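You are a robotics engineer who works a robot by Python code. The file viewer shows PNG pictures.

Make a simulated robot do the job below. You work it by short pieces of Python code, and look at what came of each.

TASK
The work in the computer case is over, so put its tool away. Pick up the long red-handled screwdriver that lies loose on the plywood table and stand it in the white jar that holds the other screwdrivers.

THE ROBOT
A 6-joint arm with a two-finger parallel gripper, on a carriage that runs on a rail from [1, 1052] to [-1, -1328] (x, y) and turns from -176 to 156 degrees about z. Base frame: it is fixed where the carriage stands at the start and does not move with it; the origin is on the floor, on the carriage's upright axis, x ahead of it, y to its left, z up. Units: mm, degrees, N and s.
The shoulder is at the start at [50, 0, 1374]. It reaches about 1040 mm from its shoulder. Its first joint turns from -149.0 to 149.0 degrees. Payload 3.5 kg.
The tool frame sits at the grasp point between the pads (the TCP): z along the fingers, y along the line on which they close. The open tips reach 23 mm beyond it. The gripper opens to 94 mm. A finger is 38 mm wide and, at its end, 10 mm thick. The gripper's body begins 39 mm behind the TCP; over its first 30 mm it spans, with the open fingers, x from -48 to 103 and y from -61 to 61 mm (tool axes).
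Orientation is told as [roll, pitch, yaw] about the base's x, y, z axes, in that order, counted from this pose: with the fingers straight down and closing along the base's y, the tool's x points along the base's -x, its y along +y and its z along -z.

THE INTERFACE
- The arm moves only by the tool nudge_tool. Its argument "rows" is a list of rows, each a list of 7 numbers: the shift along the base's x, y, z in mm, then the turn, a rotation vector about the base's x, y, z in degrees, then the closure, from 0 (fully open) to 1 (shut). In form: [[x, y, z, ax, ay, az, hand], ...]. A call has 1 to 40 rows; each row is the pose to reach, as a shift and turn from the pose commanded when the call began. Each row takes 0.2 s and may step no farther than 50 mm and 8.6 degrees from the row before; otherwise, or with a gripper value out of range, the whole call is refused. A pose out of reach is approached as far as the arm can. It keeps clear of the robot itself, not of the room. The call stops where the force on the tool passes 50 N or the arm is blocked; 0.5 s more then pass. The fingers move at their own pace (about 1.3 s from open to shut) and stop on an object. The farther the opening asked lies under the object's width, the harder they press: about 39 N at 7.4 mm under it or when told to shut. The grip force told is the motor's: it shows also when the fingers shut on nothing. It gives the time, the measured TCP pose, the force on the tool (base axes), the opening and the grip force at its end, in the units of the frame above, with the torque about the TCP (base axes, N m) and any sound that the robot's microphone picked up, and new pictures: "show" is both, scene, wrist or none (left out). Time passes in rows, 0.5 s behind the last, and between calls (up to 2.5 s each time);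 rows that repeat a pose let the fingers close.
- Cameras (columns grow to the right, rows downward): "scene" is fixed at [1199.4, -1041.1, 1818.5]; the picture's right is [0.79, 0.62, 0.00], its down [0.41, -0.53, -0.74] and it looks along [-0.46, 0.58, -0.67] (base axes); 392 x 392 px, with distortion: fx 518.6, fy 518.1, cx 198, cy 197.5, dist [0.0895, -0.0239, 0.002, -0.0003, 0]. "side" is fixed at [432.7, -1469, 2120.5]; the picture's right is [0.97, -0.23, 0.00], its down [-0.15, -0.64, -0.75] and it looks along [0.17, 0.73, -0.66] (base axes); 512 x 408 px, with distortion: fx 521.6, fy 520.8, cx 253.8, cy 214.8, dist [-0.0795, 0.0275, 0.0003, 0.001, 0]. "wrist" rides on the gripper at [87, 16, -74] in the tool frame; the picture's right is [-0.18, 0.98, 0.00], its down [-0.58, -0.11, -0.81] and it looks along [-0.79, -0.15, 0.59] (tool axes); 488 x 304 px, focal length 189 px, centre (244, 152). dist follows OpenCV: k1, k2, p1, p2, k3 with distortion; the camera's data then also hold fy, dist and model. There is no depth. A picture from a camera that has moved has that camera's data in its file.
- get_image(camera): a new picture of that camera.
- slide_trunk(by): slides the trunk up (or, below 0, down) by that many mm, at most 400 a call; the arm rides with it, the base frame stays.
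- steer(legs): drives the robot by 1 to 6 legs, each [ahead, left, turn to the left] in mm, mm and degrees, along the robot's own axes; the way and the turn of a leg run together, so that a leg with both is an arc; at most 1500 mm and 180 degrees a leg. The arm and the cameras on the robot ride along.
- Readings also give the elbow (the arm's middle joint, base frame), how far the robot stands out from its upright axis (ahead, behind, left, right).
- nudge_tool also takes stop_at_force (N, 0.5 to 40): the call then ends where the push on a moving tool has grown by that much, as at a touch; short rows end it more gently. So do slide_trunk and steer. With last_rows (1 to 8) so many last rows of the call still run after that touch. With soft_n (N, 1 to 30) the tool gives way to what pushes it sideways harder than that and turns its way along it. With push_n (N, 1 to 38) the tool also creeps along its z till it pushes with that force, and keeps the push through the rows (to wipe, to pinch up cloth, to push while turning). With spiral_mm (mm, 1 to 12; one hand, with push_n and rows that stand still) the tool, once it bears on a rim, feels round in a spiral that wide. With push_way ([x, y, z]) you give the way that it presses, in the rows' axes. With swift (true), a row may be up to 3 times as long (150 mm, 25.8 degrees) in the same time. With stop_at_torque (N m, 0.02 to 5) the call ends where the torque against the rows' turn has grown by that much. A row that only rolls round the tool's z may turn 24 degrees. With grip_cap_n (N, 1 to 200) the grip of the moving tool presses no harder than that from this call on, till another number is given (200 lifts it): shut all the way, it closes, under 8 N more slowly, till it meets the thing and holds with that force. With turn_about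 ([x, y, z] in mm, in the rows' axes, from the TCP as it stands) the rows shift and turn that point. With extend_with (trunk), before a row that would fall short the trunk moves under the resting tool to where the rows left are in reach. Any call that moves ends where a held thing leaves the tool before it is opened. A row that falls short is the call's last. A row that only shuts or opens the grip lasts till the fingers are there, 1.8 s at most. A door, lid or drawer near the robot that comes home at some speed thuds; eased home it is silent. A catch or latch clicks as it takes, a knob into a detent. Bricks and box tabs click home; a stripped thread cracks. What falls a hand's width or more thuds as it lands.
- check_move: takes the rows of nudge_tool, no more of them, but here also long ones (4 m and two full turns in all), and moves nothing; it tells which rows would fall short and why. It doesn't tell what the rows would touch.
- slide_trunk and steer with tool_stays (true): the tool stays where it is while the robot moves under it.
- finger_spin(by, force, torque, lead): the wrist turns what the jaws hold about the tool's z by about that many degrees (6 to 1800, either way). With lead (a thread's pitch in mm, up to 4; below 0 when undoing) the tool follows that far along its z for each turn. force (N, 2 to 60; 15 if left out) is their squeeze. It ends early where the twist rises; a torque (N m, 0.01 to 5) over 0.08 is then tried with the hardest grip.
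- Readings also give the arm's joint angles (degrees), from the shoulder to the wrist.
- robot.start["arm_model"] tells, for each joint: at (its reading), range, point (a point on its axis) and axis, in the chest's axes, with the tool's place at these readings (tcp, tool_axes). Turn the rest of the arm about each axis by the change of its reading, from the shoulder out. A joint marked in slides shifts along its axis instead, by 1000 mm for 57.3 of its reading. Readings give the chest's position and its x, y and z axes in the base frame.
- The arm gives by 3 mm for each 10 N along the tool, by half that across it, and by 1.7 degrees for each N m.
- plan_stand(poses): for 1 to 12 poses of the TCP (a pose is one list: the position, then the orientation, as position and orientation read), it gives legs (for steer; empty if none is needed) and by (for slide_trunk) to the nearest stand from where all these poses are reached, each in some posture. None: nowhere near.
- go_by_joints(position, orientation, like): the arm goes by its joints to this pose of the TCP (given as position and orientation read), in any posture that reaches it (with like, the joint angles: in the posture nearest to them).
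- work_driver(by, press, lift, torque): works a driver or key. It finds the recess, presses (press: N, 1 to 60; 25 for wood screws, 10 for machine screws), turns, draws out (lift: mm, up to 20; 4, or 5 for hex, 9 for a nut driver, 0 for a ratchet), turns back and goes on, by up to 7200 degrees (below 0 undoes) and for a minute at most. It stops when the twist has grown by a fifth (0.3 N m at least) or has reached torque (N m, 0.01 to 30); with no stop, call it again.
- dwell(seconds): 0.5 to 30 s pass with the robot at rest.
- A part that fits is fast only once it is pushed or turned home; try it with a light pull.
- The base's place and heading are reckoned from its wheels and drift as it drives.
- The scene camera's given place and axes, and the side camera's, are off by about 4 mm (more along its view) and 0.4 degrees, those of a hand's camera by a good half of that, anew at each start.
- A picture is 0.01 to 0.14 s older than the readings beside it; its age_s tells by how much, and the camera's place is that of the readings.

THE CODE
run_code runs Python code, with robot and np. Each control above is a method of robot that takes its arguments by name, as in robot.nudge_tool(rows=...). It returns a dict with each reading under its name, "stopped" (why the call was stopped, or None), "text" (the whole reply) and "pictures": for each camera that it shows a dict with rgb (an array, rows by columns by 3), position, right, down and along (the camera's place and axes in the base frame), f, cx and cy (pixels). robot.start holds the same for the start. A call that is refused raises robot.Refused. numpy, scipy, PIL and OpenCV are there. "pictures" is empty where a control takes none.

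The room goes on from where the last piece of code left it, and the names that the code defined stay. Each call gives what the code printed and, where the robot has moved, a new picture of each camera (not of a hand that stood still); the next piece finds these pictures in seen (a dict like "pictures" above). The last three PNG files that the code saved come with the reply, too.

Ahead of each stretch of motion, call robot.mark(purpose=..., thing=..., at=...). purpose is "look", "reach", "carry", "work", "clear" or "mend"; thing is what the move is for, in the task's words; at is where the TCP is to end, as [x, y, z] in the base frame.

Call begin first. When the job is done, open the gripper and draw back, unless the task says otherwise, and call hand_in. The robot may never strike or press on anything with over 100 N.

Request:
begin()

```text
The code runs in /workdir/runs/start0.
t: 0.0
position: [398.1, -441.4, 1201.7]
orientation: [0.0, 0.0, 0.1]
ft_force: [0.3, -0.3, -0.7]
torque: [0.01, 0.0, 0.0]
gripper_width: 94.3
grasp_force: 0.0
joint angles: [51.8, 0.0, 4.7, 4.7, 0.0, -90.0, -51.8]
elbow: [337.0, -364.5, 1372.1]
trunk travel left (down, up): [-899.0, 71.0]
robot x, y, heading: [2.2, -1.5, -0.1]
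stands out: [450.0, 219.0, 1262.0, 1538.0]
chest position: [-0.3, -0.1, 1373.4]
chest axes: [[1.0, 0.0, 0.0], [0.0, 1.0, 0.0], [0.0, 0.0, 1.0]]
at 0 s; pictures: scene, wrist, side
```

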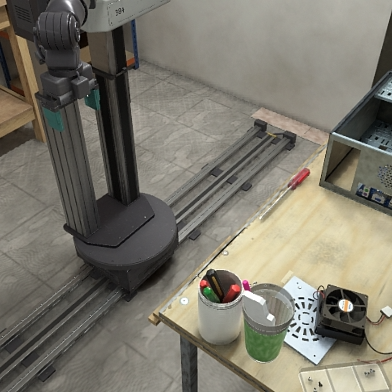

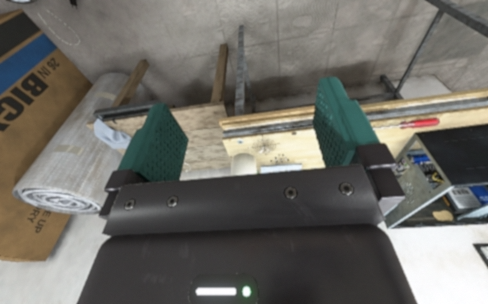

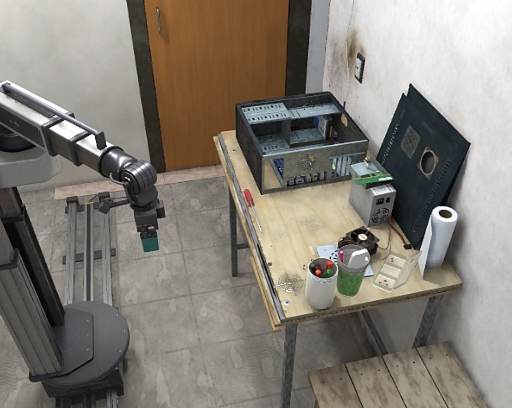

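```python
import cv2, json
from PIL import Image
S=robot.start
print(S.keys())
for k,v in S.items():
    if k not in('pictures','text'): print(k,v)
for k,p in S['pictures'].items():
    print(k,{a:b for a,b in p.items() if a!='rgb'})
def crop(p,box,sc,name):
    im=Image.fromarray(p['rgb'] if isinstance(p,dict) else p).crop(box)
    im=im.resize((im.width*sc,im.height*sc),Image.BICUBIC); im.save(name)
crop(S['pictures']['scene'],(150,140,392,392),4,'a.png')
crop(S['pictures']['side'],(210,160,410,340),5,'b.png')
crop(S['pictures']['wrist'],(0,0,488,304),2,'c.png')
```

```text
dict_keys(['stopped', 'text', 't', 'position', 'orientation', 'ft_force', 'torque', 'gripper_width', 'grasp_force', 'joint angles', 'elbow', 'trunk travel left (down, up)', 'robot x, y, heading', 'stands out', 'chest position', 'chest axes', 'pictures', 'arm_model'])
stopped None
t 0.0
position [398.1, -441.4, 1201.7]
orientation [0.0, 0.0, 0.1]
ft_force [0.3, -0.3, -0.7]
torque [0.01, 0.0, 0.0]
gripper_width 94.3
grasp_force 0.0
joint angles [51.8, 0.0, 4.7, 4.7, 0.0, -90.0, -51.8]
elbow [337.0, -364.5, 1372.1]
trunk travel left (down, up) [-899.0, 71.0]
robot x, y, heading [2.2, -1.5, -0.1]
stands out [450.0, 219.0, 1262.0, 1538.0]
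chest position [-0.3, -0.1, 1373.4]
chest axes [[1.0, 0.0, 0.0], [0.0, 1.0, 0.0], [0.0, 0.0, 1.0]]
arm_model {'at': [51.78, 0.0, 4.66, 4.66, 0.0, -90.0, -51.78], 'range': [[-147.0, 147.0], [0.0, 0.0], [0.0, 14.0], [0.0, 14.0], [-164.0, 164.0], [-115.0, 115.0], [-172.0, 172.0]], 'point': [[50.0, 0.0, -110.0], [50.0, 0.0, 0.0], [273.6, -283.9, 0.0], [336.3, -363.6, 0.0], [336.3, -363.6, 0.0], [398.1, -442.2, 0.0], [398.1, -442.2, -65.0]], 'axis': [[0.0, 0.0, -1.0], [0.0, 0.0, 0.0], [0.6186, -0.7857, 0.0], [0.6186, -0.7857, 0.0], [0.6186, -0.7857, 0.0], [-0.7857, -0.6186, 0.0001], [-0.0001, 0.0, -1.0]], 'slides': [False, False, True, True, False, False, False], 'tcp': [398.1, -442.2, -172.0], 'tool_axes': [[-1.0, 0.0, 0.0001], [0.0, 1.0, 0.0], [-0.0001, 0.0, -1.0]]}
scene {'position': array([ 1199.4, -1041.1,  1818.5]), 'right': array([0.7871, 0.6168, 0.    ]), 'down': array([ 0.4147, -0.5292, -0.7402]), 'along': array([-0.4566,  0.5827, -0.6723]), 'f': 518.6, 'cx': 198.0, 'cy': 197.5, 'fy': 518.1, 'dist': array([ 0.0895, -0.0239,  0.002 , -0.0003,  0.    ]), 'model': 'radial', 'age_s': 0.027}
wrist {'position': array([ 311.4, -427.5, 1275.9]), 'right': array([0.1833, 0.9831, 0.    ]), 'down': array([ 0.5815, -0.1084,  0.8063]), 'along': array([ 0.7927, -0.1478, -0.5915]), 'f': 189.4, 'cx': 244.0, 'cy': 152.0, 'age_s': 0.036}
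side {'position': array([  432.7, -1469. ,  2120.5]), 'right': array([ 0.9728, -0.2316,  0.    ]), 'down': array([-0.1519, -0.638 , -0.7549]), 'along': array([ 0.1748,  0.7344, -0.6558]), 'f': 521.6, 'cx': 253.8, 'cy': 214.8, 'fy': 520.8, 'dist': array([-0.0795,  0.0275,  0.0003,  0.001 ,  0.    ]), 'model': 'radial', 'age_s': 0.022}
at 0 s; pictures: a.png, b.png, c.png
```

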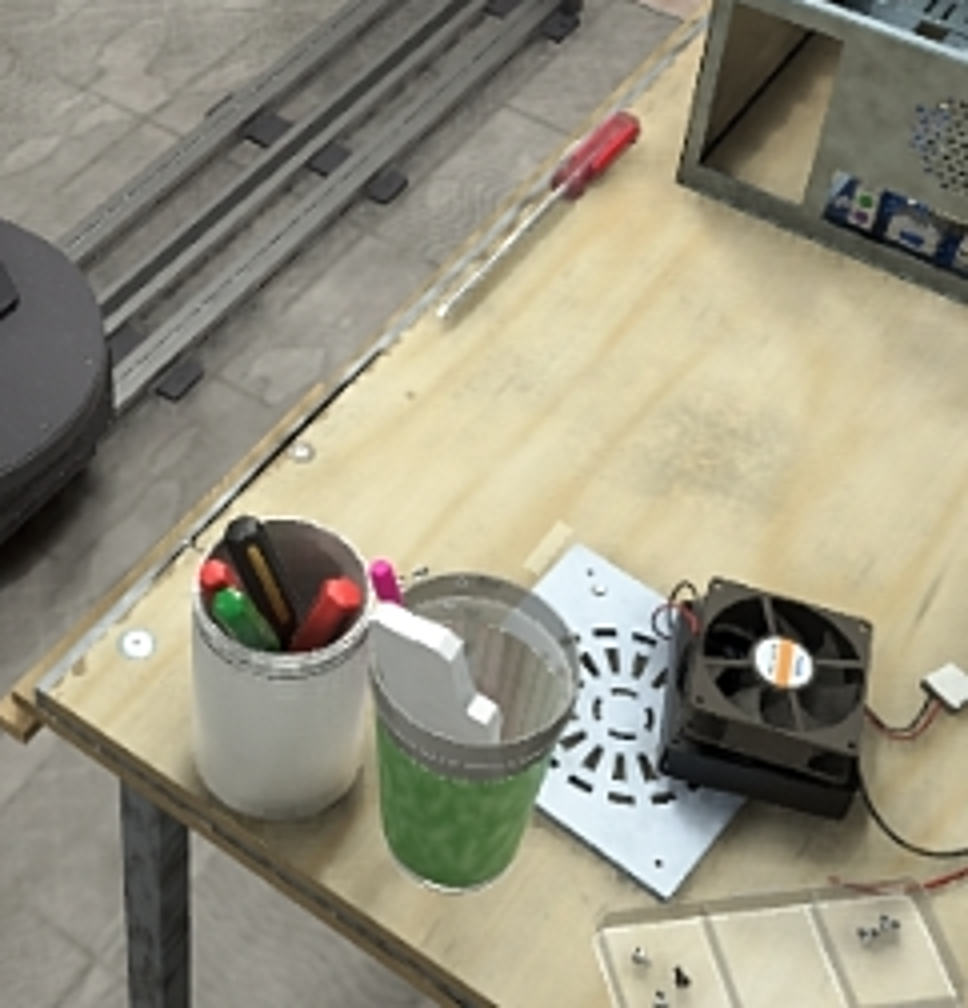

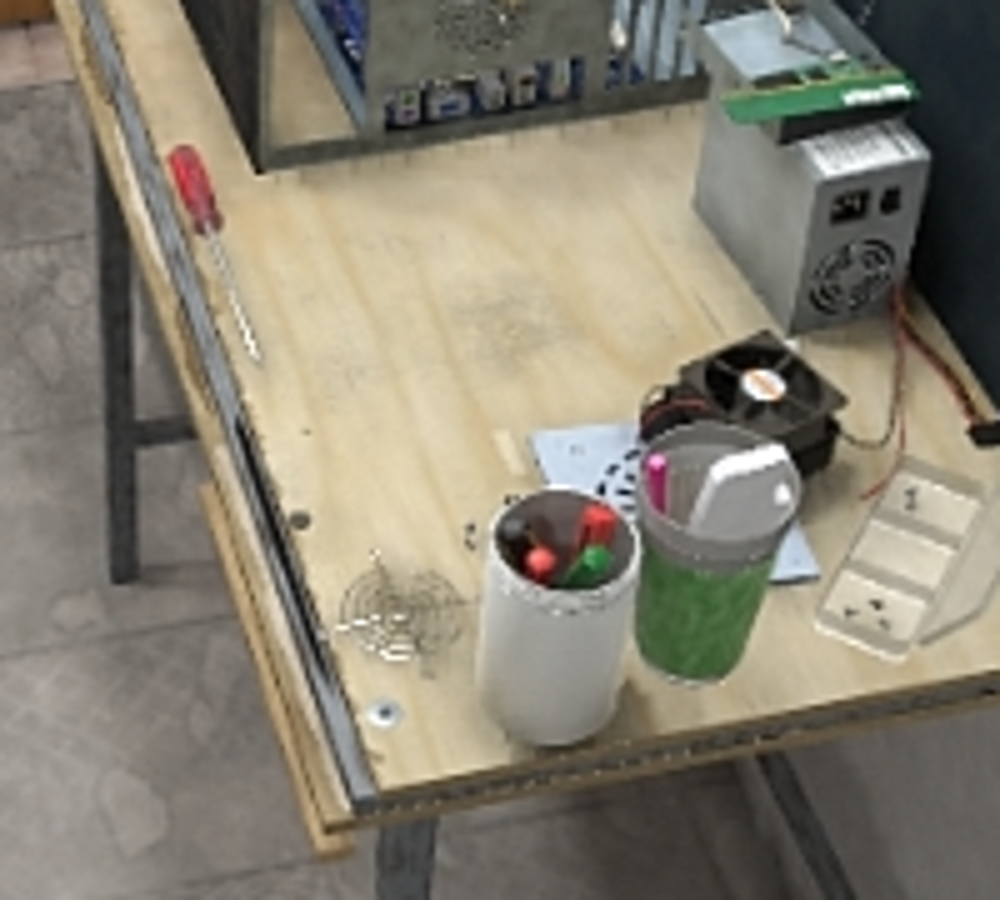

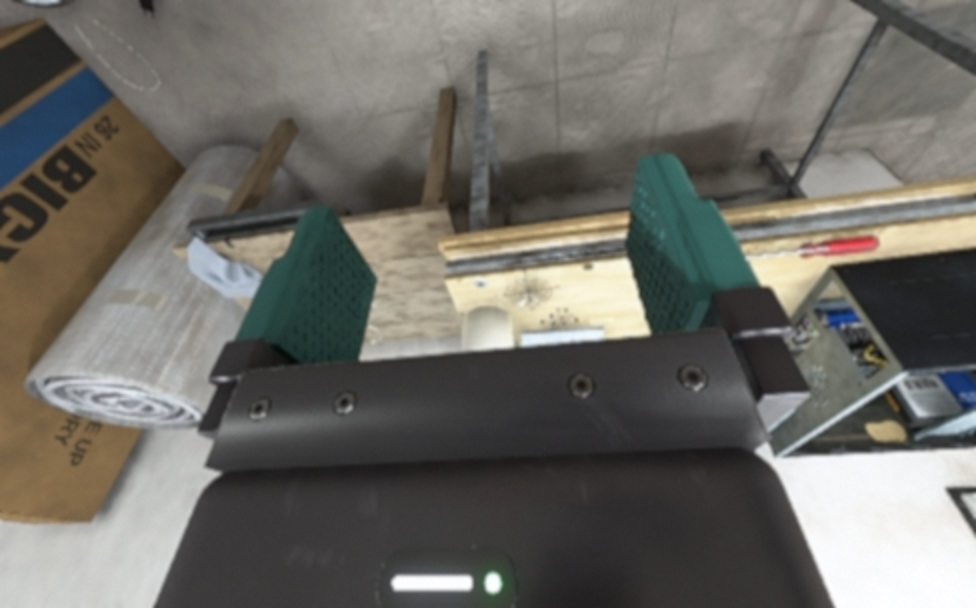

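```python
def ray(p,uv):
    K=np.array([[p['f'],0,p['cx']],[0,p.get('fy',p['f']),p['cy']],[0,0,1]])
    d=np.array(p.get('dist',np.zeros(5)),float)
    x,y=cv2.undistortPoints(np.array([[uv]],float),K,d)[0,0]
    v=x*np.array(p['right'])+y*np.array(p['down'])+np.array(p['along'])
    return np.array(p['position'],float),v/np.linalg.norm(v)
def proj(p,P):
    P=np.atleast_2d(np.array(P,float))-p['position']
    R=np.array([p['right'],p['down'],p['along']])
    K=np.array([[p['f'],0,p['cx']],[0,p.get('fy',p['f']),p['cy']],[0,0,1]])
    d=np.array(p.get('dist',np.zeros(5)),float)
    return cv2.projectPoints(P@R.T,np.zeros(3),np.zeros(3),K,d)[0][:,0]
def tri(*rs):
    A=np.zeros((3,3));b=np.zeros(3)
    for o,v in rs:
        M=np.eye(3)-np.outer(v,v);A+=M;b+=M@o
    P=np.linalg.solve(A,b)
    return P.round(1),[round(float(np.linalg.norm(np.cross(P-o,v))),1) for o,v in rs]
def onz(p,uv,z):
    o,v=ray(p,uv);return (o+v*(z-o[2])/v[2]).round(1)
def avg(cam,n=8):
    ims=[]
    for i in range(n):
        p=robot.get_image(camera=cam)['pictures'][cam]; ims.append(p['rgb'].astype(float))
    p=dict(p);p['rgb']=np.mean(ims,0).round().astype(np.uint8);return p
sc=avg('scene');sd=avg('side');wr=avg('wrist',4)
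def grid(p,box,s,name,pts=None,step=10):
    im=np.array(Image.fromarray(p['rgb']).crop(box).resize(((box[2]-box[0])*s,(box[3]-box[1])*s),Image.LANCZOS))
    for u in range((box[0]//step+1)*step,box[2],step):
        x=int((u-box[0]+.5)*s);cv2.line(im,(x,0),(x,8),(255,255,0),1);cv2.putText(im,str(u),(x-12,20),0,.4,(255,255,0),1)
    for v in range((box[1]//step+1)*step,box[3],step):
        y=int((v-box[1]+.5)*s);cv2.line(im,(0,y),(8,y),(255,255,0),1);cv2.putText(im,str(v),(10,y+4),0,.4,(255,255,0),1)
    if pts is not None:
        for u,v in pts: cv2.circle(im,(int((u-box[0]+.5)*s),int((v-box[1]+.5)*s)),2,(0,255,255),-1)
    Image.fromarray(im).save(name)
grid(sc,(245,155,325,235),12,'a.png');grid(sd,(225,175,285,245),14,'b.png');grid(wr,(360,95,460,150),10,'c.png')
A=lambda x,y:(150+x/4-.5,140+y/4-.5);B=lambda x,y:(210+x/5-.5,160+y/5-.5)
for n,a,b in [('butt',(630,120),(180,150)),('neck',(562,192),(210,230)),('tip',(441,315),(258,362)),('washer',(137,644),(385,712)),('screw',(301,452),(300,520)),('case',(680,181),(258,173)),('jar',(283,592),(565,545)),('black',(244,530),(515,530)),('red',(342,592),(599,516)),('red2',(215,573),(540,560)),('green',(229,602),(597,558))]:
    print(n,tri(ray(sc,A(*a)),ray(sd,B(*b))))
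```

```text
butt (array([754. ,  10.3, 925.1]), [3.5, 3.5])
neck (array([755.3, -81.3, 923. ]), [3.0, 3.0])
tip (array([ 755.3, -225.2,  922.7]), [4.2, 4.2])
washer (array([ 758.4, -525.8,  910.7]), [3.7, 3.7])
screw (array([ 748.5, -362.9,  912.3]), [3.4, 3.4])
case (array([807. , -15.2, 914.6]), [2.6, 2.6])
jar (array([ 856.1, -533.6, 1039.6]), [3.4, 3.4])
black (array([ 827. , -526.5, 1053.7]), [1.8, 1.8])
red (array([ 880.2, -520.6, 1044.9]), [2.8, 2.8])
red2 (array([ 832.3, -555.3, 1056.3]), [3.1, 3.1])
green (array([ 856.2, -576.4, 1074.7]), [2.6, 2.6])
at 0 s; pictures: a.png, b.png, c.png
```

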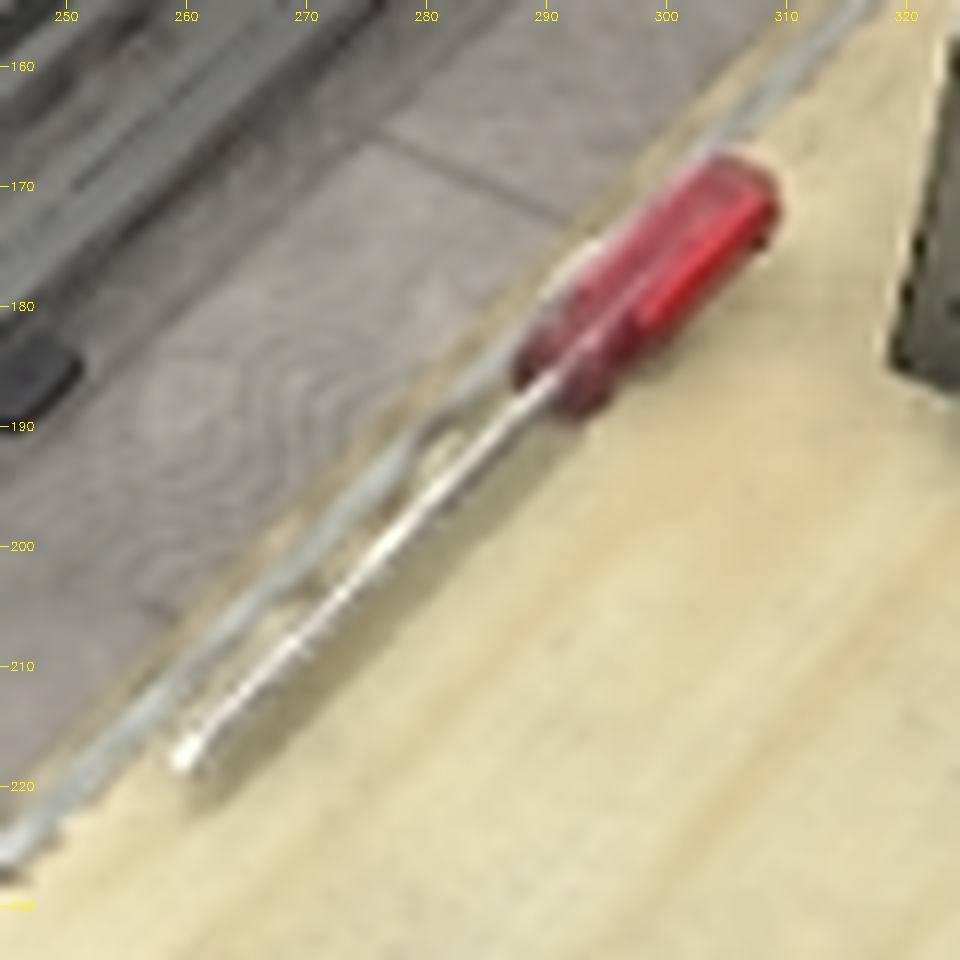

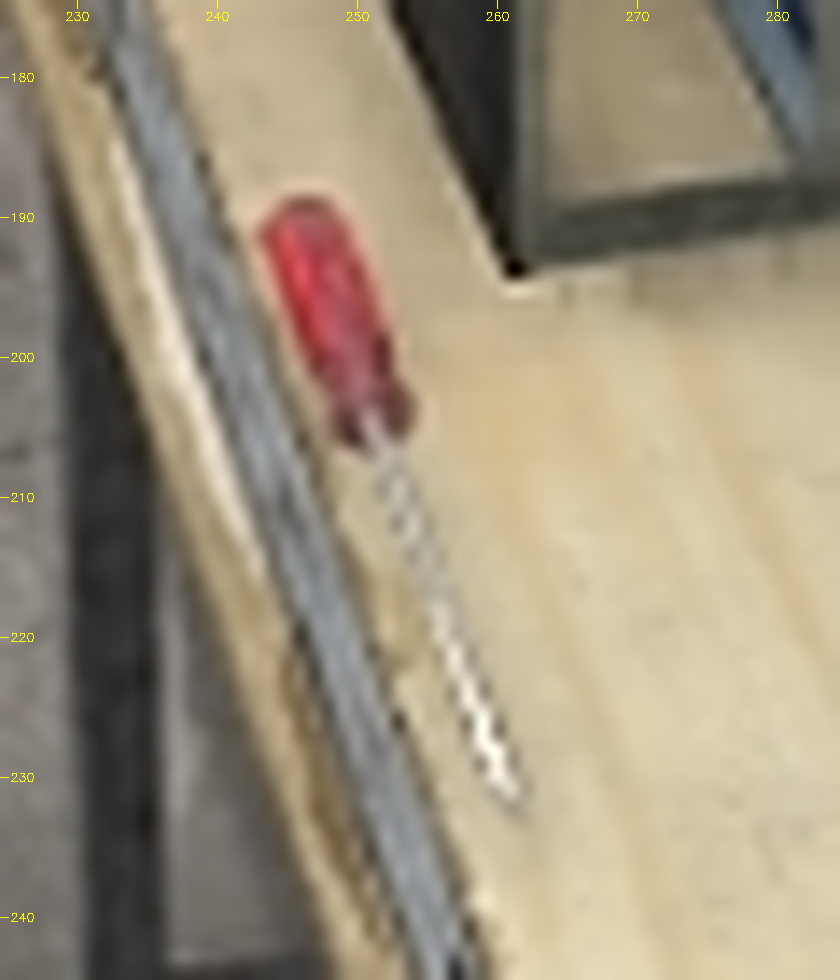

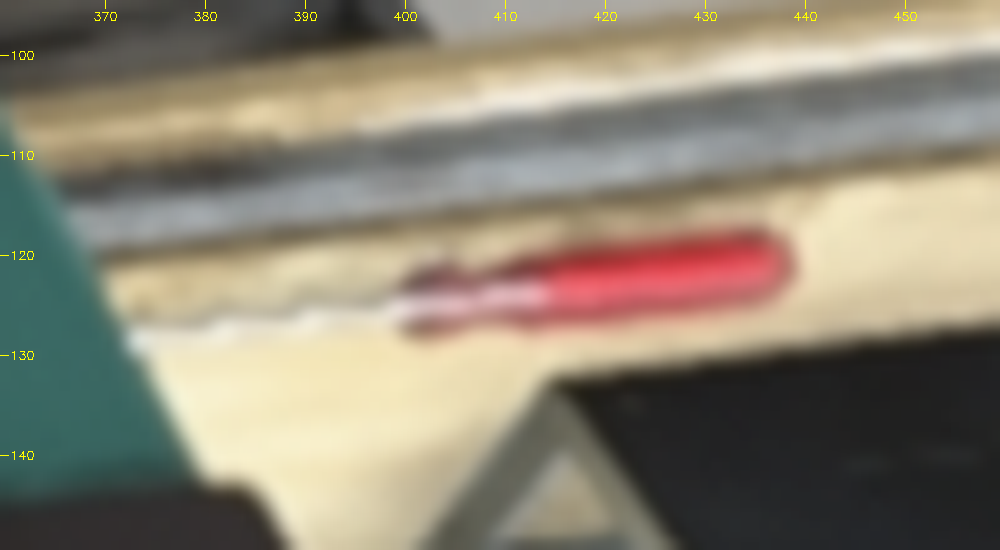

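```python
grid(sc,(20,0,130,150),7,'a.png');grid(sd,(95,140,185,260),8,'b.png');grid(sd,(205,85,385,205),6,'c.png')
print(tri(ray(sc,(306.5,170)),ray(sd,(246,190.5)),ray(wr,(438,121))))
print(tri(ray(sc,(290.5,186)),ray(sd,(251.2,204.8)),ray(wr,(400,125))))
print(tri(ray(sc,(259.5,218)),ray(sd,(261.3,232))))
print(tri(ray(sc,(319,185)),ray(sd,(261.2,194.3)),ray(wr,(414.5,132.5))))
```

```text
(array([753.5,  10.9, 918.7]), [1.5, 4.9, 3.7])
(array([753.6, -76.7, 919.2]), [1.0, 5.8, 6.5])
(array([ 755.4, -227. ,  924.5]), [3.8, 3.8])
(array([805.9, -13.7, 909.1]), [1.2, 5.5, 4.7])
at 0 s; pictures: a.png, b.png, c.png
```

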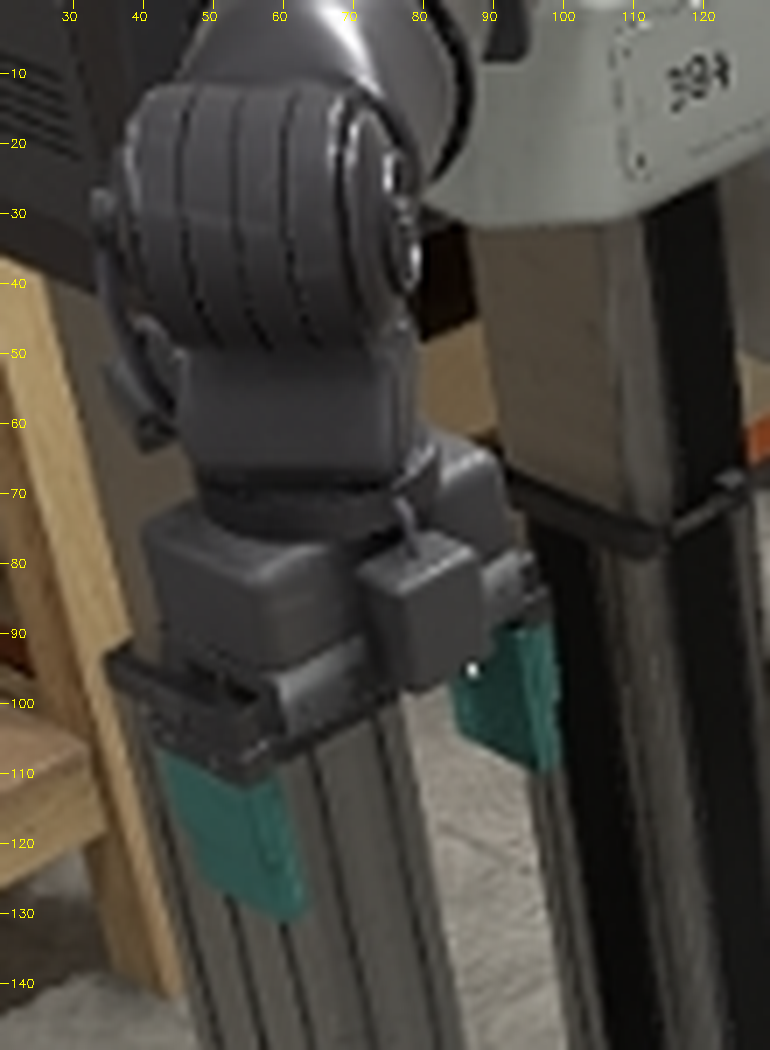

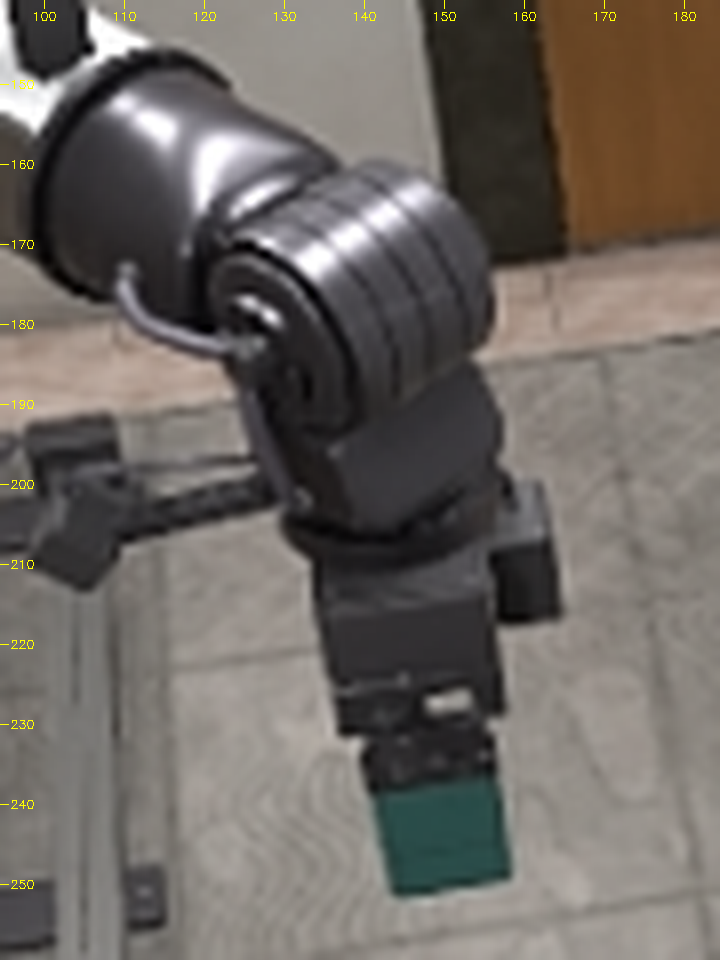

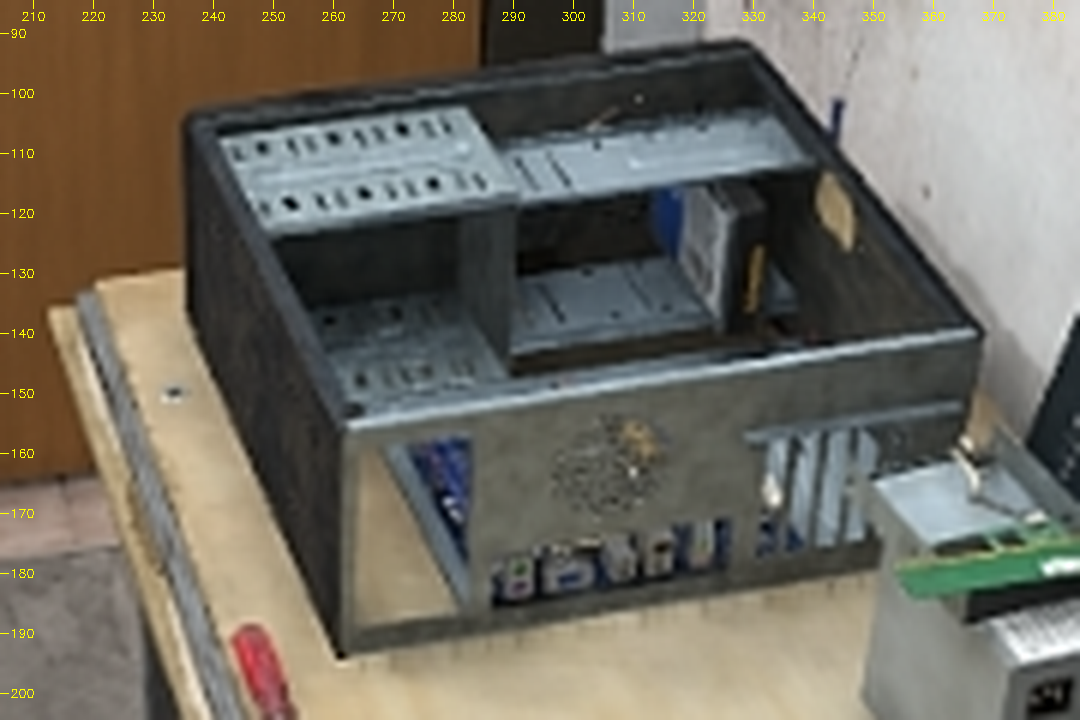

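```python
print(proj(sd,[[311.4,-427.5,1275.9],[398,-441.4-52,1201.7-23],[398-19,-441.4-57,1201.7-23],[398+19,-441.4-57,1201.7-23],[398,-442,1373]]))
print(proj(sc,[[311.4,-427.5,1275.9],[398-19,-441.4-57,1201.7-23],[398+19,-441.4-57,1201.7-23],[398+19,-441.4+47,1201.7-23],[398-19,-441.4+47,1201.7-23],[398,-442,1373]]))
print('case',onz(sd,(261.2,194.3),911),onz(sd,(235.5,136),911))
for z in (1070,1080,1090,1100):print(onz(sd,(261.5,156),z),onz(sd,(235,104),z))
print('wrist',onz(wr,(414.5,132.5),911),onz(wr,(459,127),911),onz(wr,(438,121),922),onz(wr,(400,125),922),onz(wr,(373,128),922))
print('edge',onz(sd,(245,205),911),onz(sd,(241.5,205),911),onz(wr,(420,114),911),onz(wr,(420,110),911))
grid(sc,(190,260,300,370),9,'a.png');grid(sd,(295,240,375,320),12,'b.png');grid(sd,(0,60,200,260),5,'c.png')
```

```text
[[110.37981719 211.4372609 ]
 [152.20242382 251.45465509]
 [144.90993372 254.01553171]
 [159.81716782 251.59905933]
 [139.95354694 178.94675356]]
[[ 48.86938237  62.23289668]
 [ 52.9578698  125.93031871]
 [ 65.01470293 132.32692479]
 [100.8770421  111.20083963]
 [ 88.99376886 105.44098346]
 [ 62.6822092   32.31315956]]
case [808.6  -8.1 911. ] [798.2 406.2 911. ]
[ 812.6    9.9 1070. ] [ 798.   398.2 1070. ]
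[ 809.    -4.2 1080. ] [ 794.6  380.4 1080. ]
[ 805.4  -18.3 1090. ] [ 791.1  362.7 1090. ]
[ 801.8  -32.4 1100. ] [ 787.6  344.9 1100. ]
wrist [797.1 -22.7 911. ] [794.5  86.2 911. ] [744.4   1.5 922. ] [742.6 -88.2 922. ] [ 741.9 -154.3  922. ]
edge [736.7 -54.5 911. ] [724.4 -51.6 911. ] [721.4 -46.  911. ] [706.5 -53.4 911. ]
at 0 s; pictures: a.png, b.png, c.png
```

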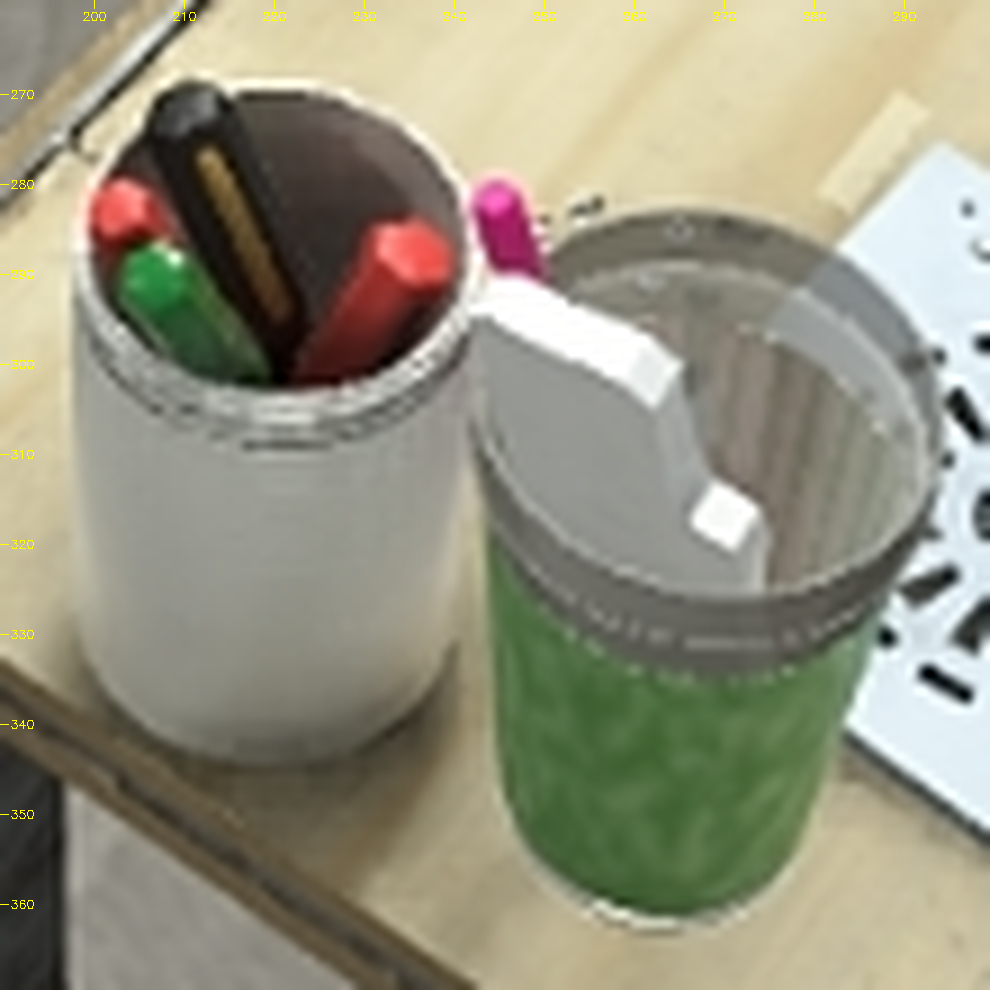

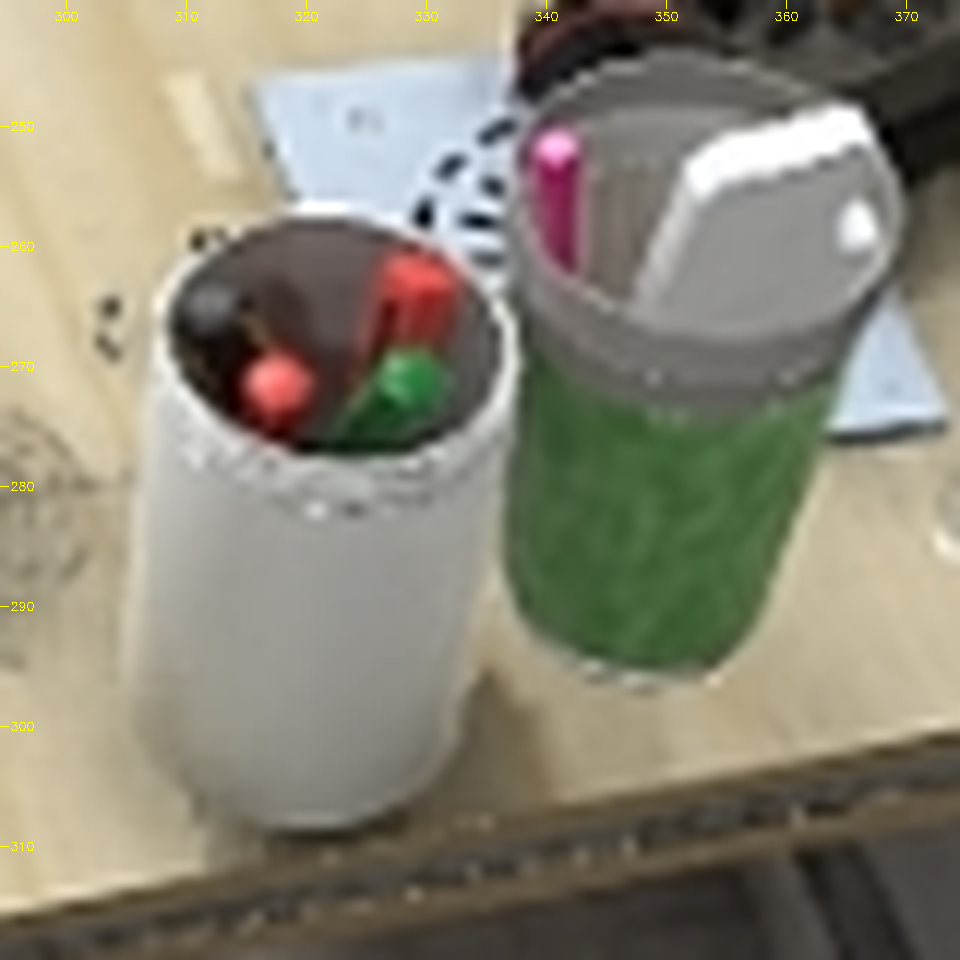

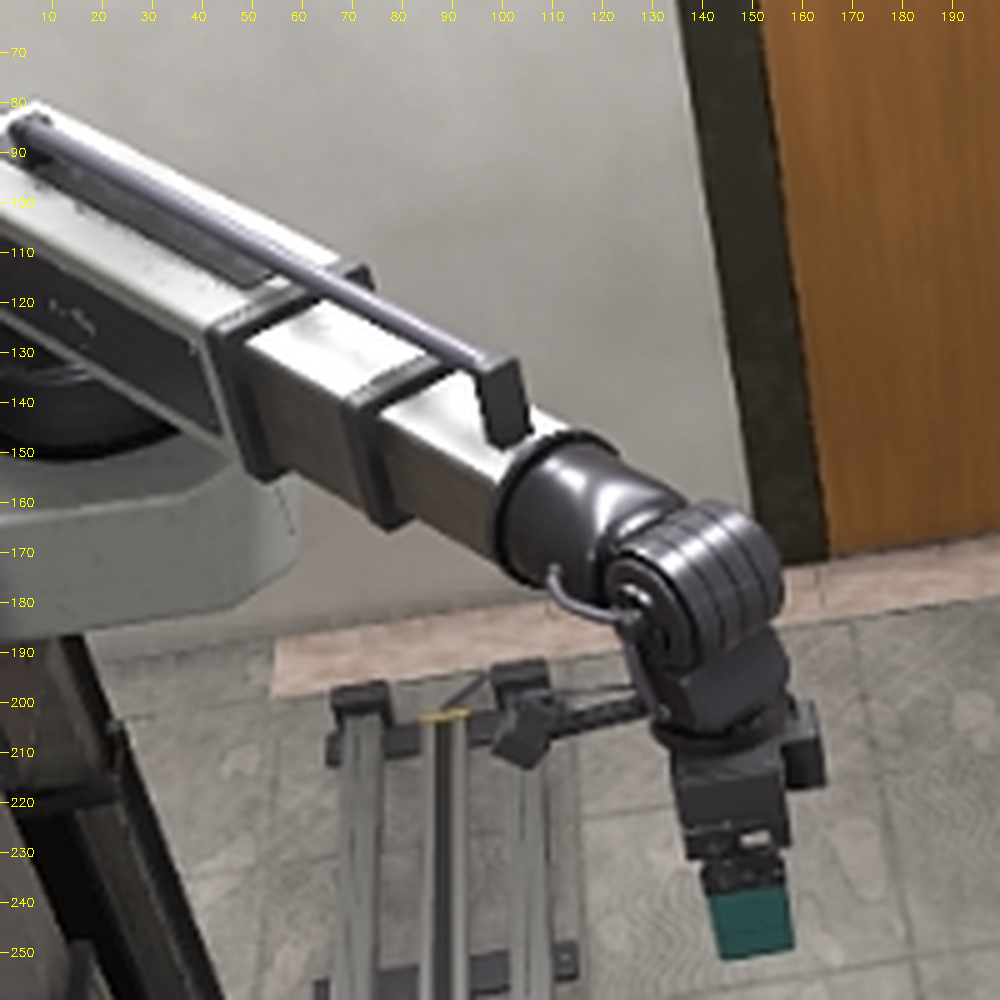

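```python
from scipy.spatial.transform import Rotation as Ro
from scipy.optimize import least_squares
def adj(p,x):
    q=dict(p);R=Ro.from_rotvec(np.radians(x[3:6])).as_matrix()
    q['position']=np.array(p['position'])+x[:3]
    for k in('right','down','along'):q[k]=R@np.array(p[k])
    return q
for rows in ([[350,390,0,0,0,-90,.5]],[[350,390,-30,0,0,-90,.5]],[[350,390,-100,0,0,-90,.5]],[[350,390,-265,0,0,-90,.5]]):
    print(robot.check_move(rows=rows)['text'])
R0=np.diag([-1.,1,-1])
def ori(R): return Ro.from_matrix(R@R0.T).as_euler('xyz',degrees=True)
def Rof(o): return Ro.from_euler('xyz',o,degrees=True).as_matrix()@R0
Rg=Rof([0,0,-90]); Rf=np.array([[0,0,1],[0,-1,0],[1,0,0.]]).T
print(Rg,np.linalg.det(Rf))
Rf2=Ro.from_euler('x',-7,degrees=True).as_matrix()@Rf
print(ori(Rf2))
print(robot.plan_stand(poses=[[750,-45,937,0,0,-90]])['text'])
print(robot.plan_stand(poses=[[838,-500,1100,*ori(Rf2)],[838,-500,1270,*ori(Rf2)]])['text'])
grid(wr,(200,100,330,185),8,'a.png');grid(wr,(95,60,405,220),3,'b.png',step=20)
```

```text
every row is in reach
would fall short: row 1 (row 1: the arm can't take that pose from this posture; short by 477.0 mm and 82.0 degrees; no clear posture reaches the last pose from here; with extend_with the robot looks for a place from which the rows are in reach)
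would fall short: row 1 (row 1: the arm can't take that pose from this posture; short by 522.0 mm and 88.0 degrees; the last pose is in reach with the trunk moved by -100.0 mm; with extend_with the robot looks for a place from which the rows are in reach)
would fall short: row 1 (row 1: the arm can't take that pose from this posture; short by 585.0 mm and 89.0 degrees; no clear posture reaches the last pose from here; with extend_with the robot looks for a place from which the rows are in reach)
[[-2.22044605e-16  1.00000000e+00  0.00000000e+00]
 [ 1.00000000e+00  2.22044605e-16  0.00000000e+00]
 [ 0.00000000e+00  0.00000000e+00 -1.00000000e+00]] 1.0
[ 90.  83. -90.]
legs: None
by: None
legs: None
by: None
at 0 s; pictures: scene, wrist, side, a.png, b.png
```

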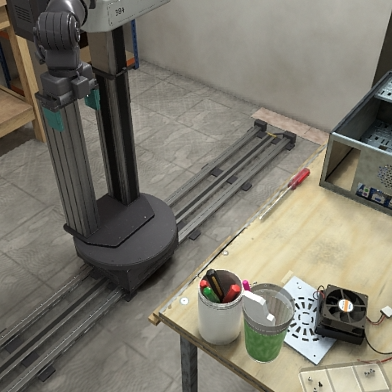

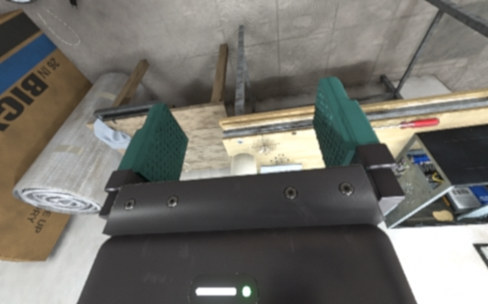

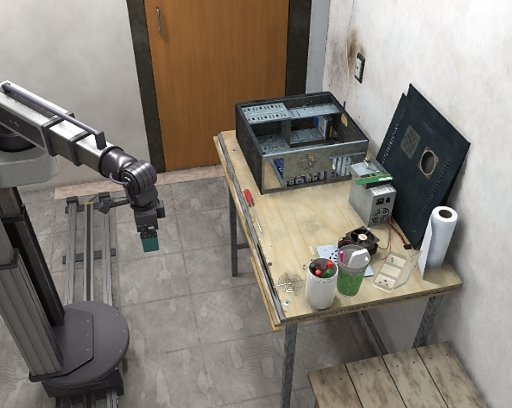

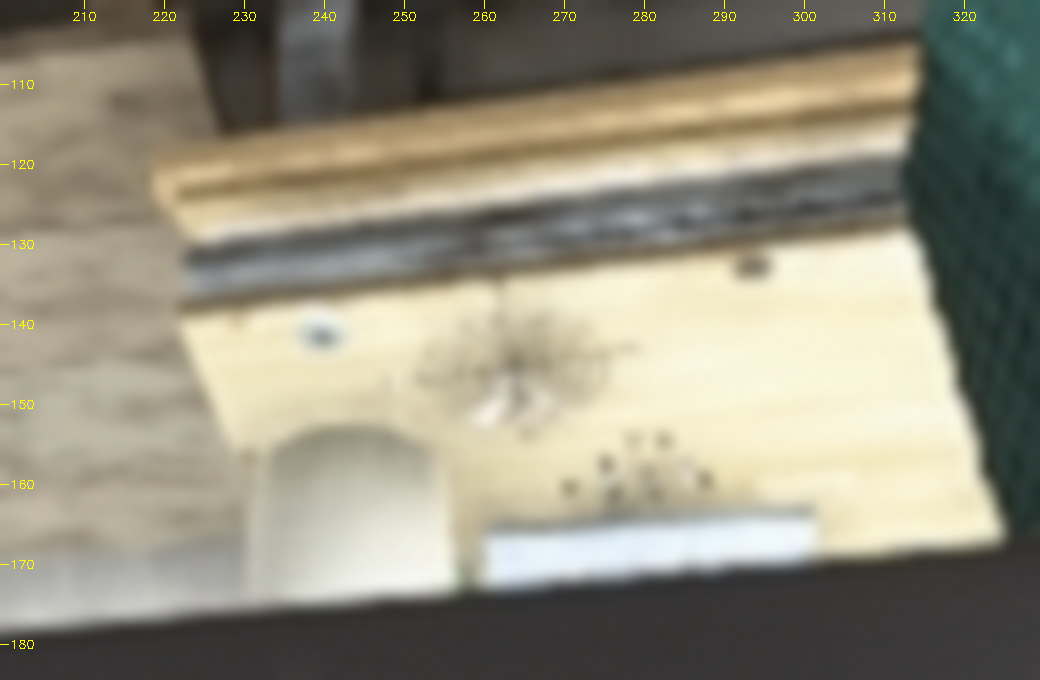

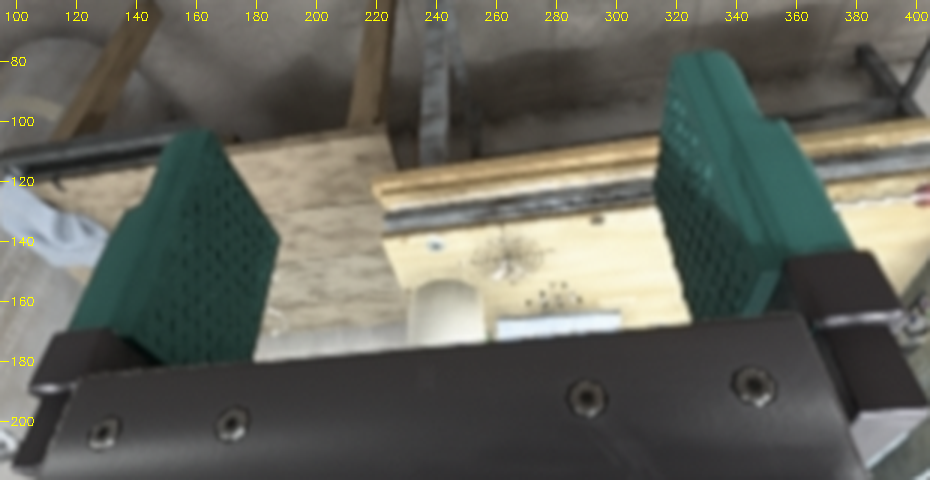

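```python
obs={'butt':{'sc':(306.5,170),'sd':(246,190.5),'wr':(438,121)},
'neck':{'sc':(290.5,186),'sd':(251.2,204.8),'wr':(400.5,125)},
'tip':{'sc':(259.5,218),'sd':(261.3,232)},
'case':{'sc':(319,185),'sd':(261.2,194.3),'wr':(414.5,132.5)},
'washer':{'sc':A(137,644),'sd':B(385,712),'wr':(239.7,141.3)},
'screw':{'sc':A(301,452),'sd':B(300,520),'wr':(293.6,132.8)},
'plate':{'sc':A(580,542),'sd':B(528,433),'wr':(301.5,163.5)},
'plate2':{'sc':A(667,899)},
'corner':{'sc':A(48,692),'sd':B(375,795),'wr':(221.7,138.7)},
'black':{'sc':(210.3,272),'sd':(312.3,265)},'red':{'sc':(235,287.5),'sd':(329.3,262.3)},'red2':{'sc':(203.3,282.7),'sd':(317.5,271.2)},'green':{'sc':(206.6,289.8),'sd':(328.8,270.8)},'pink':{'sc':(244.5,281.5),'sd':(341,251.7)}}
del obs['plate2']
known=[('sd',(379,-498.4,1178.7),(143.5,251.5)),('sd',(417,-498.4,1178.7),(158.3,249.3)),('sc',(379,-498.4,1178.7),(49.3,125.5)),('sc',(417,-498.4,1178.7),(61,131.7)),('sc',(417,-394.4,1178.7),(97,110.5)),('sc',(379,-394.4,1178.7),(85.3,104.5)),
('wr',(417,-488.5,1178.7),(188,139)),('wr',(417,-394.3,1178.7),(312.3,121))]
cams={'sc':sc,'sd':sd,'wr':wr};ck=list(cams);ok=list(obs)
def res(x):
    C={k:adj(cams[k],x[6*i:6*i+6]) for i,k in enumerate(ck)};r=[]
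    for i,k in enumerate(ck):
        s=.6 if k=='wr' else 1
        r+=list(x[6*i:6*i+3]/(3.5*s))+list(x[6*i+3:6*i+6]/(.3*s))
    for j,n in enumerate(ok):
        for k,uv in obs[n].items(): r+=list((proj(C[k],x[18+3*j:21+3*j])[0]-uv)/.6)
    for k,P,uv in known: r+=list((proj(C[k],P)[0]-uv)/(2.5 if k=='wr' else .9))
    return np.array(r)
x0=np.r_[np.zeros(18),np.concatenate([tri(*[ray(cams[k],uv) for k,uv in obs[n].items()])[0] for n in ok])]
so=least_squares(res,x0,loss='soft_l1');X=so.x
print(X[:18].reshape(3,6).round(2),so.cost);print(so.fun.round(1))
for j,n in enumerate(ok):print(n,X[18+3*j:21+3*j].round(1))
SC,SD,WR=[adj(cams[k],X[6*i:6*i+6]) for i,k in enumerate(ck)]
```

```text
[[ 0.84  0.86 -0.17 -0.15 -0.04 -0.42]
 [ 1.11 -1.54 -1.66 -0.17  0.   -0.05]
 [ 1.24  2.47  0.29  0.02 -0.09  0.04]] 7.025253778229695
[ 0.2  0.2 -0.  -0.5 -0.1 -1.4  0.3 -0.4 -0.5 -0.6  0.  -0.2  0.6  1.2
  0.1  0.1 -0.5  0.2  0.2 -0.3 -0.4 -0.9 -0.7 -0.4 -0.4  0.9  0.1 -0.1
  0.7  0.4  0.1 -0.3  0.1  0.4  0.   0.  -0.  -0.3 -0.2 -0.1  0.4 -0.2
 -0.2  0.5 -0.3  0.1  0.3 -0.1 -0.4  0.3 -0.1  0.2 -0.3  0.3 -0.   0.2
  1.2  0.6 -0.5  0.4  0.3 -1.3  0.2 -0.4 -0.1  0.2 -0.1 -0.3  0.1 -0.2
  0.1  0.3  0.1 -0.2  0.1  0.3 -0.   0.  -0.  -0.   0.  -0.1  0.1  0.2
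  0.3  0.3  0.4  0.  -0.2 -0.2  0.3 -0.   0.2 -0.2 -0.1  0.1  0.4 -0.5
  0.1  0.4]
butt [759.5  17.3 911.1]
neck [759.7 -71.3 911.6]
tip [ 759.7 -221.   912.2]
case [812.4  -8.4 901.6]
washer [ 761.3 -522.3  899.5]
screw [ 751.8 -357.2  899.5]
plate [ 916.9 -323.9  908.3]
corner [ 741.3 -574.3  896.2]
black [ 830.2 -523.9 1046.4]
red [ 884.2 -518.6 1037.2]
red2 [ 835.9 -553.3 1048.7]
green [ 859.4 -574.6 1067.7]
pink [ 909.6 -529.9 1085.6]
at 0 s; pictures: none, as the robot has not moved
```

```python
def rep(r):
    print({k:r[k] for k in ('stopped','t','position','orientation','ft_force','torque','gripper_width','grasp_force','joint angles','chest position') if k in r})
    ex=[k for k in r if k not in S]; 
    if ex: print({k:r[k] for k in ex})
ss=lambda t:t*t*(3-2*t)
robot.mark(purpose='reach',thing='long red-handled screwdriver',at=[759,-42,926])
n=18;d=np.array([758-398.1,-42+441.4])
rows=[[*(d*ss((i+1)/n)),0,0,0,-90.1*ss((i+1)/n),0.45*ss((i+1)/n)] for i in range(n)]
rows=np.array(rows).tolist()
print(robot.check_move(rows=rows)['text'])
r=robot.nudge_tool(rows=rows);rep(r)
w1=avg('wrist',4);sc1=avg('scene',4);sd1=avg('side',4);r1=r
print({a:b for a,b in w1.items() if a!='rgb'})
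pts=proj(w1,[[759.5,17.3,911],[759.7,-71.3,911.6],[759.7,-221,912],[812.4,-8.4,901],[812.4,-8.4,1080],[761.3,-522.3,899.5],[751.8,-357.2,899.5]]);print(pts)
grid(w1,(120,0,400,200),4,'a.png',pts,20)
```

```text
every row is in reach
{'stopped': None, 't': 4.0, 'position': [759.2, -42.4, 1201.7], 'orientation': [0.1, -0.1, -90.3], 'ft_force': [-0.1, 0.0, 0.0], 'torque': [0.0, 0.0, 0.0], 'gripper_width': 53.1, 'grasp_force': 0.1, 'joint angles': [3.4, 0.0, 8.9, 8.9, -0.1, -90.0, 86.8], 'chest position': [-0.2, -0.0, 1373.4]}
{"joints allow a turn about the tool's z of": [80.0, -250.0]}
{'position': array([ 775. ,   44.1, 1275. ]), 'right': array([ 9.820e-01, -1.887e-01,  8.000e-04]), 'down': array([-0.1121, -0.5803,  0.8066]), 'along': array([-0.1517, -0.7923, -0.5911]), 'f': 189.4, 'cx': 244.0, 'cy': 152.0, 'age_s': 0.045}
[[235.70587304 -67.20275074]
 [247.96569958  14.23567152]
 [259.39823732  91.11435325]
 [278.1476477  -50.96168883]
 [302.22502718 -12.12830461]
 [270.21606893 159.69637111]
 [262.34741849 128.50806289]]
at 4 s; pictures: scene, wrist, side, a.png
```

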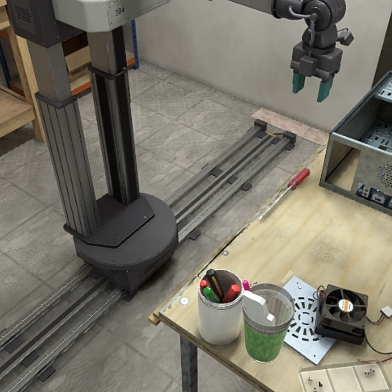

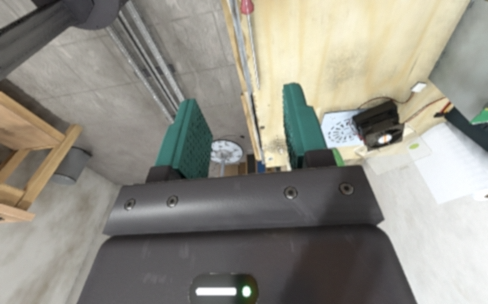

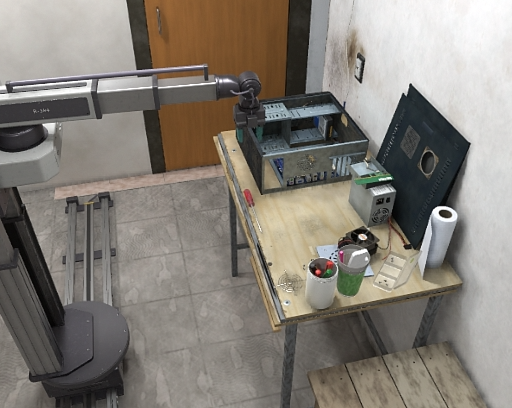

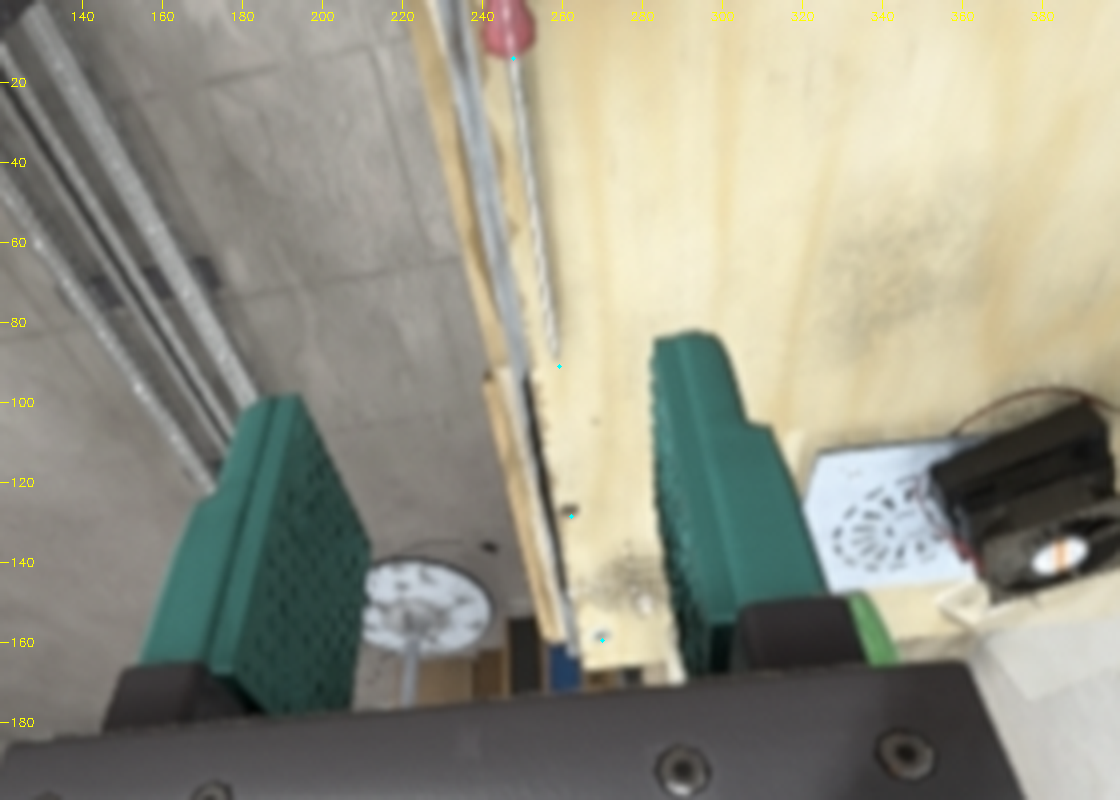

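```python
def T(r,pts):
    return np.array(r['position'])+np.atleast_2d(pts)@Rof(r['orientation']).T
hp=[[sx*19,sy*y,23] for sx in(-1,1) for sy in(-1,1) for y in (26,36)]+[[sx*27,sy*47,-39] for sx in(-1,1) for sy in(-1,1)]+[[87,16,-74],[0,0,-172]]
a=dict(SC);a['rgb']=sc1['rgb'];b=dict(SD);b['rgb']=sd1['rgb']
grid(a,(275,0,365,110),9,'a.png',proj(SC,T(r1,hp)));grid(b,(220,65,285,150),12,'b.png',proj(SD,T(r1,hp)))
```

```text
at 4 s; pictures: a.png, b.png
```

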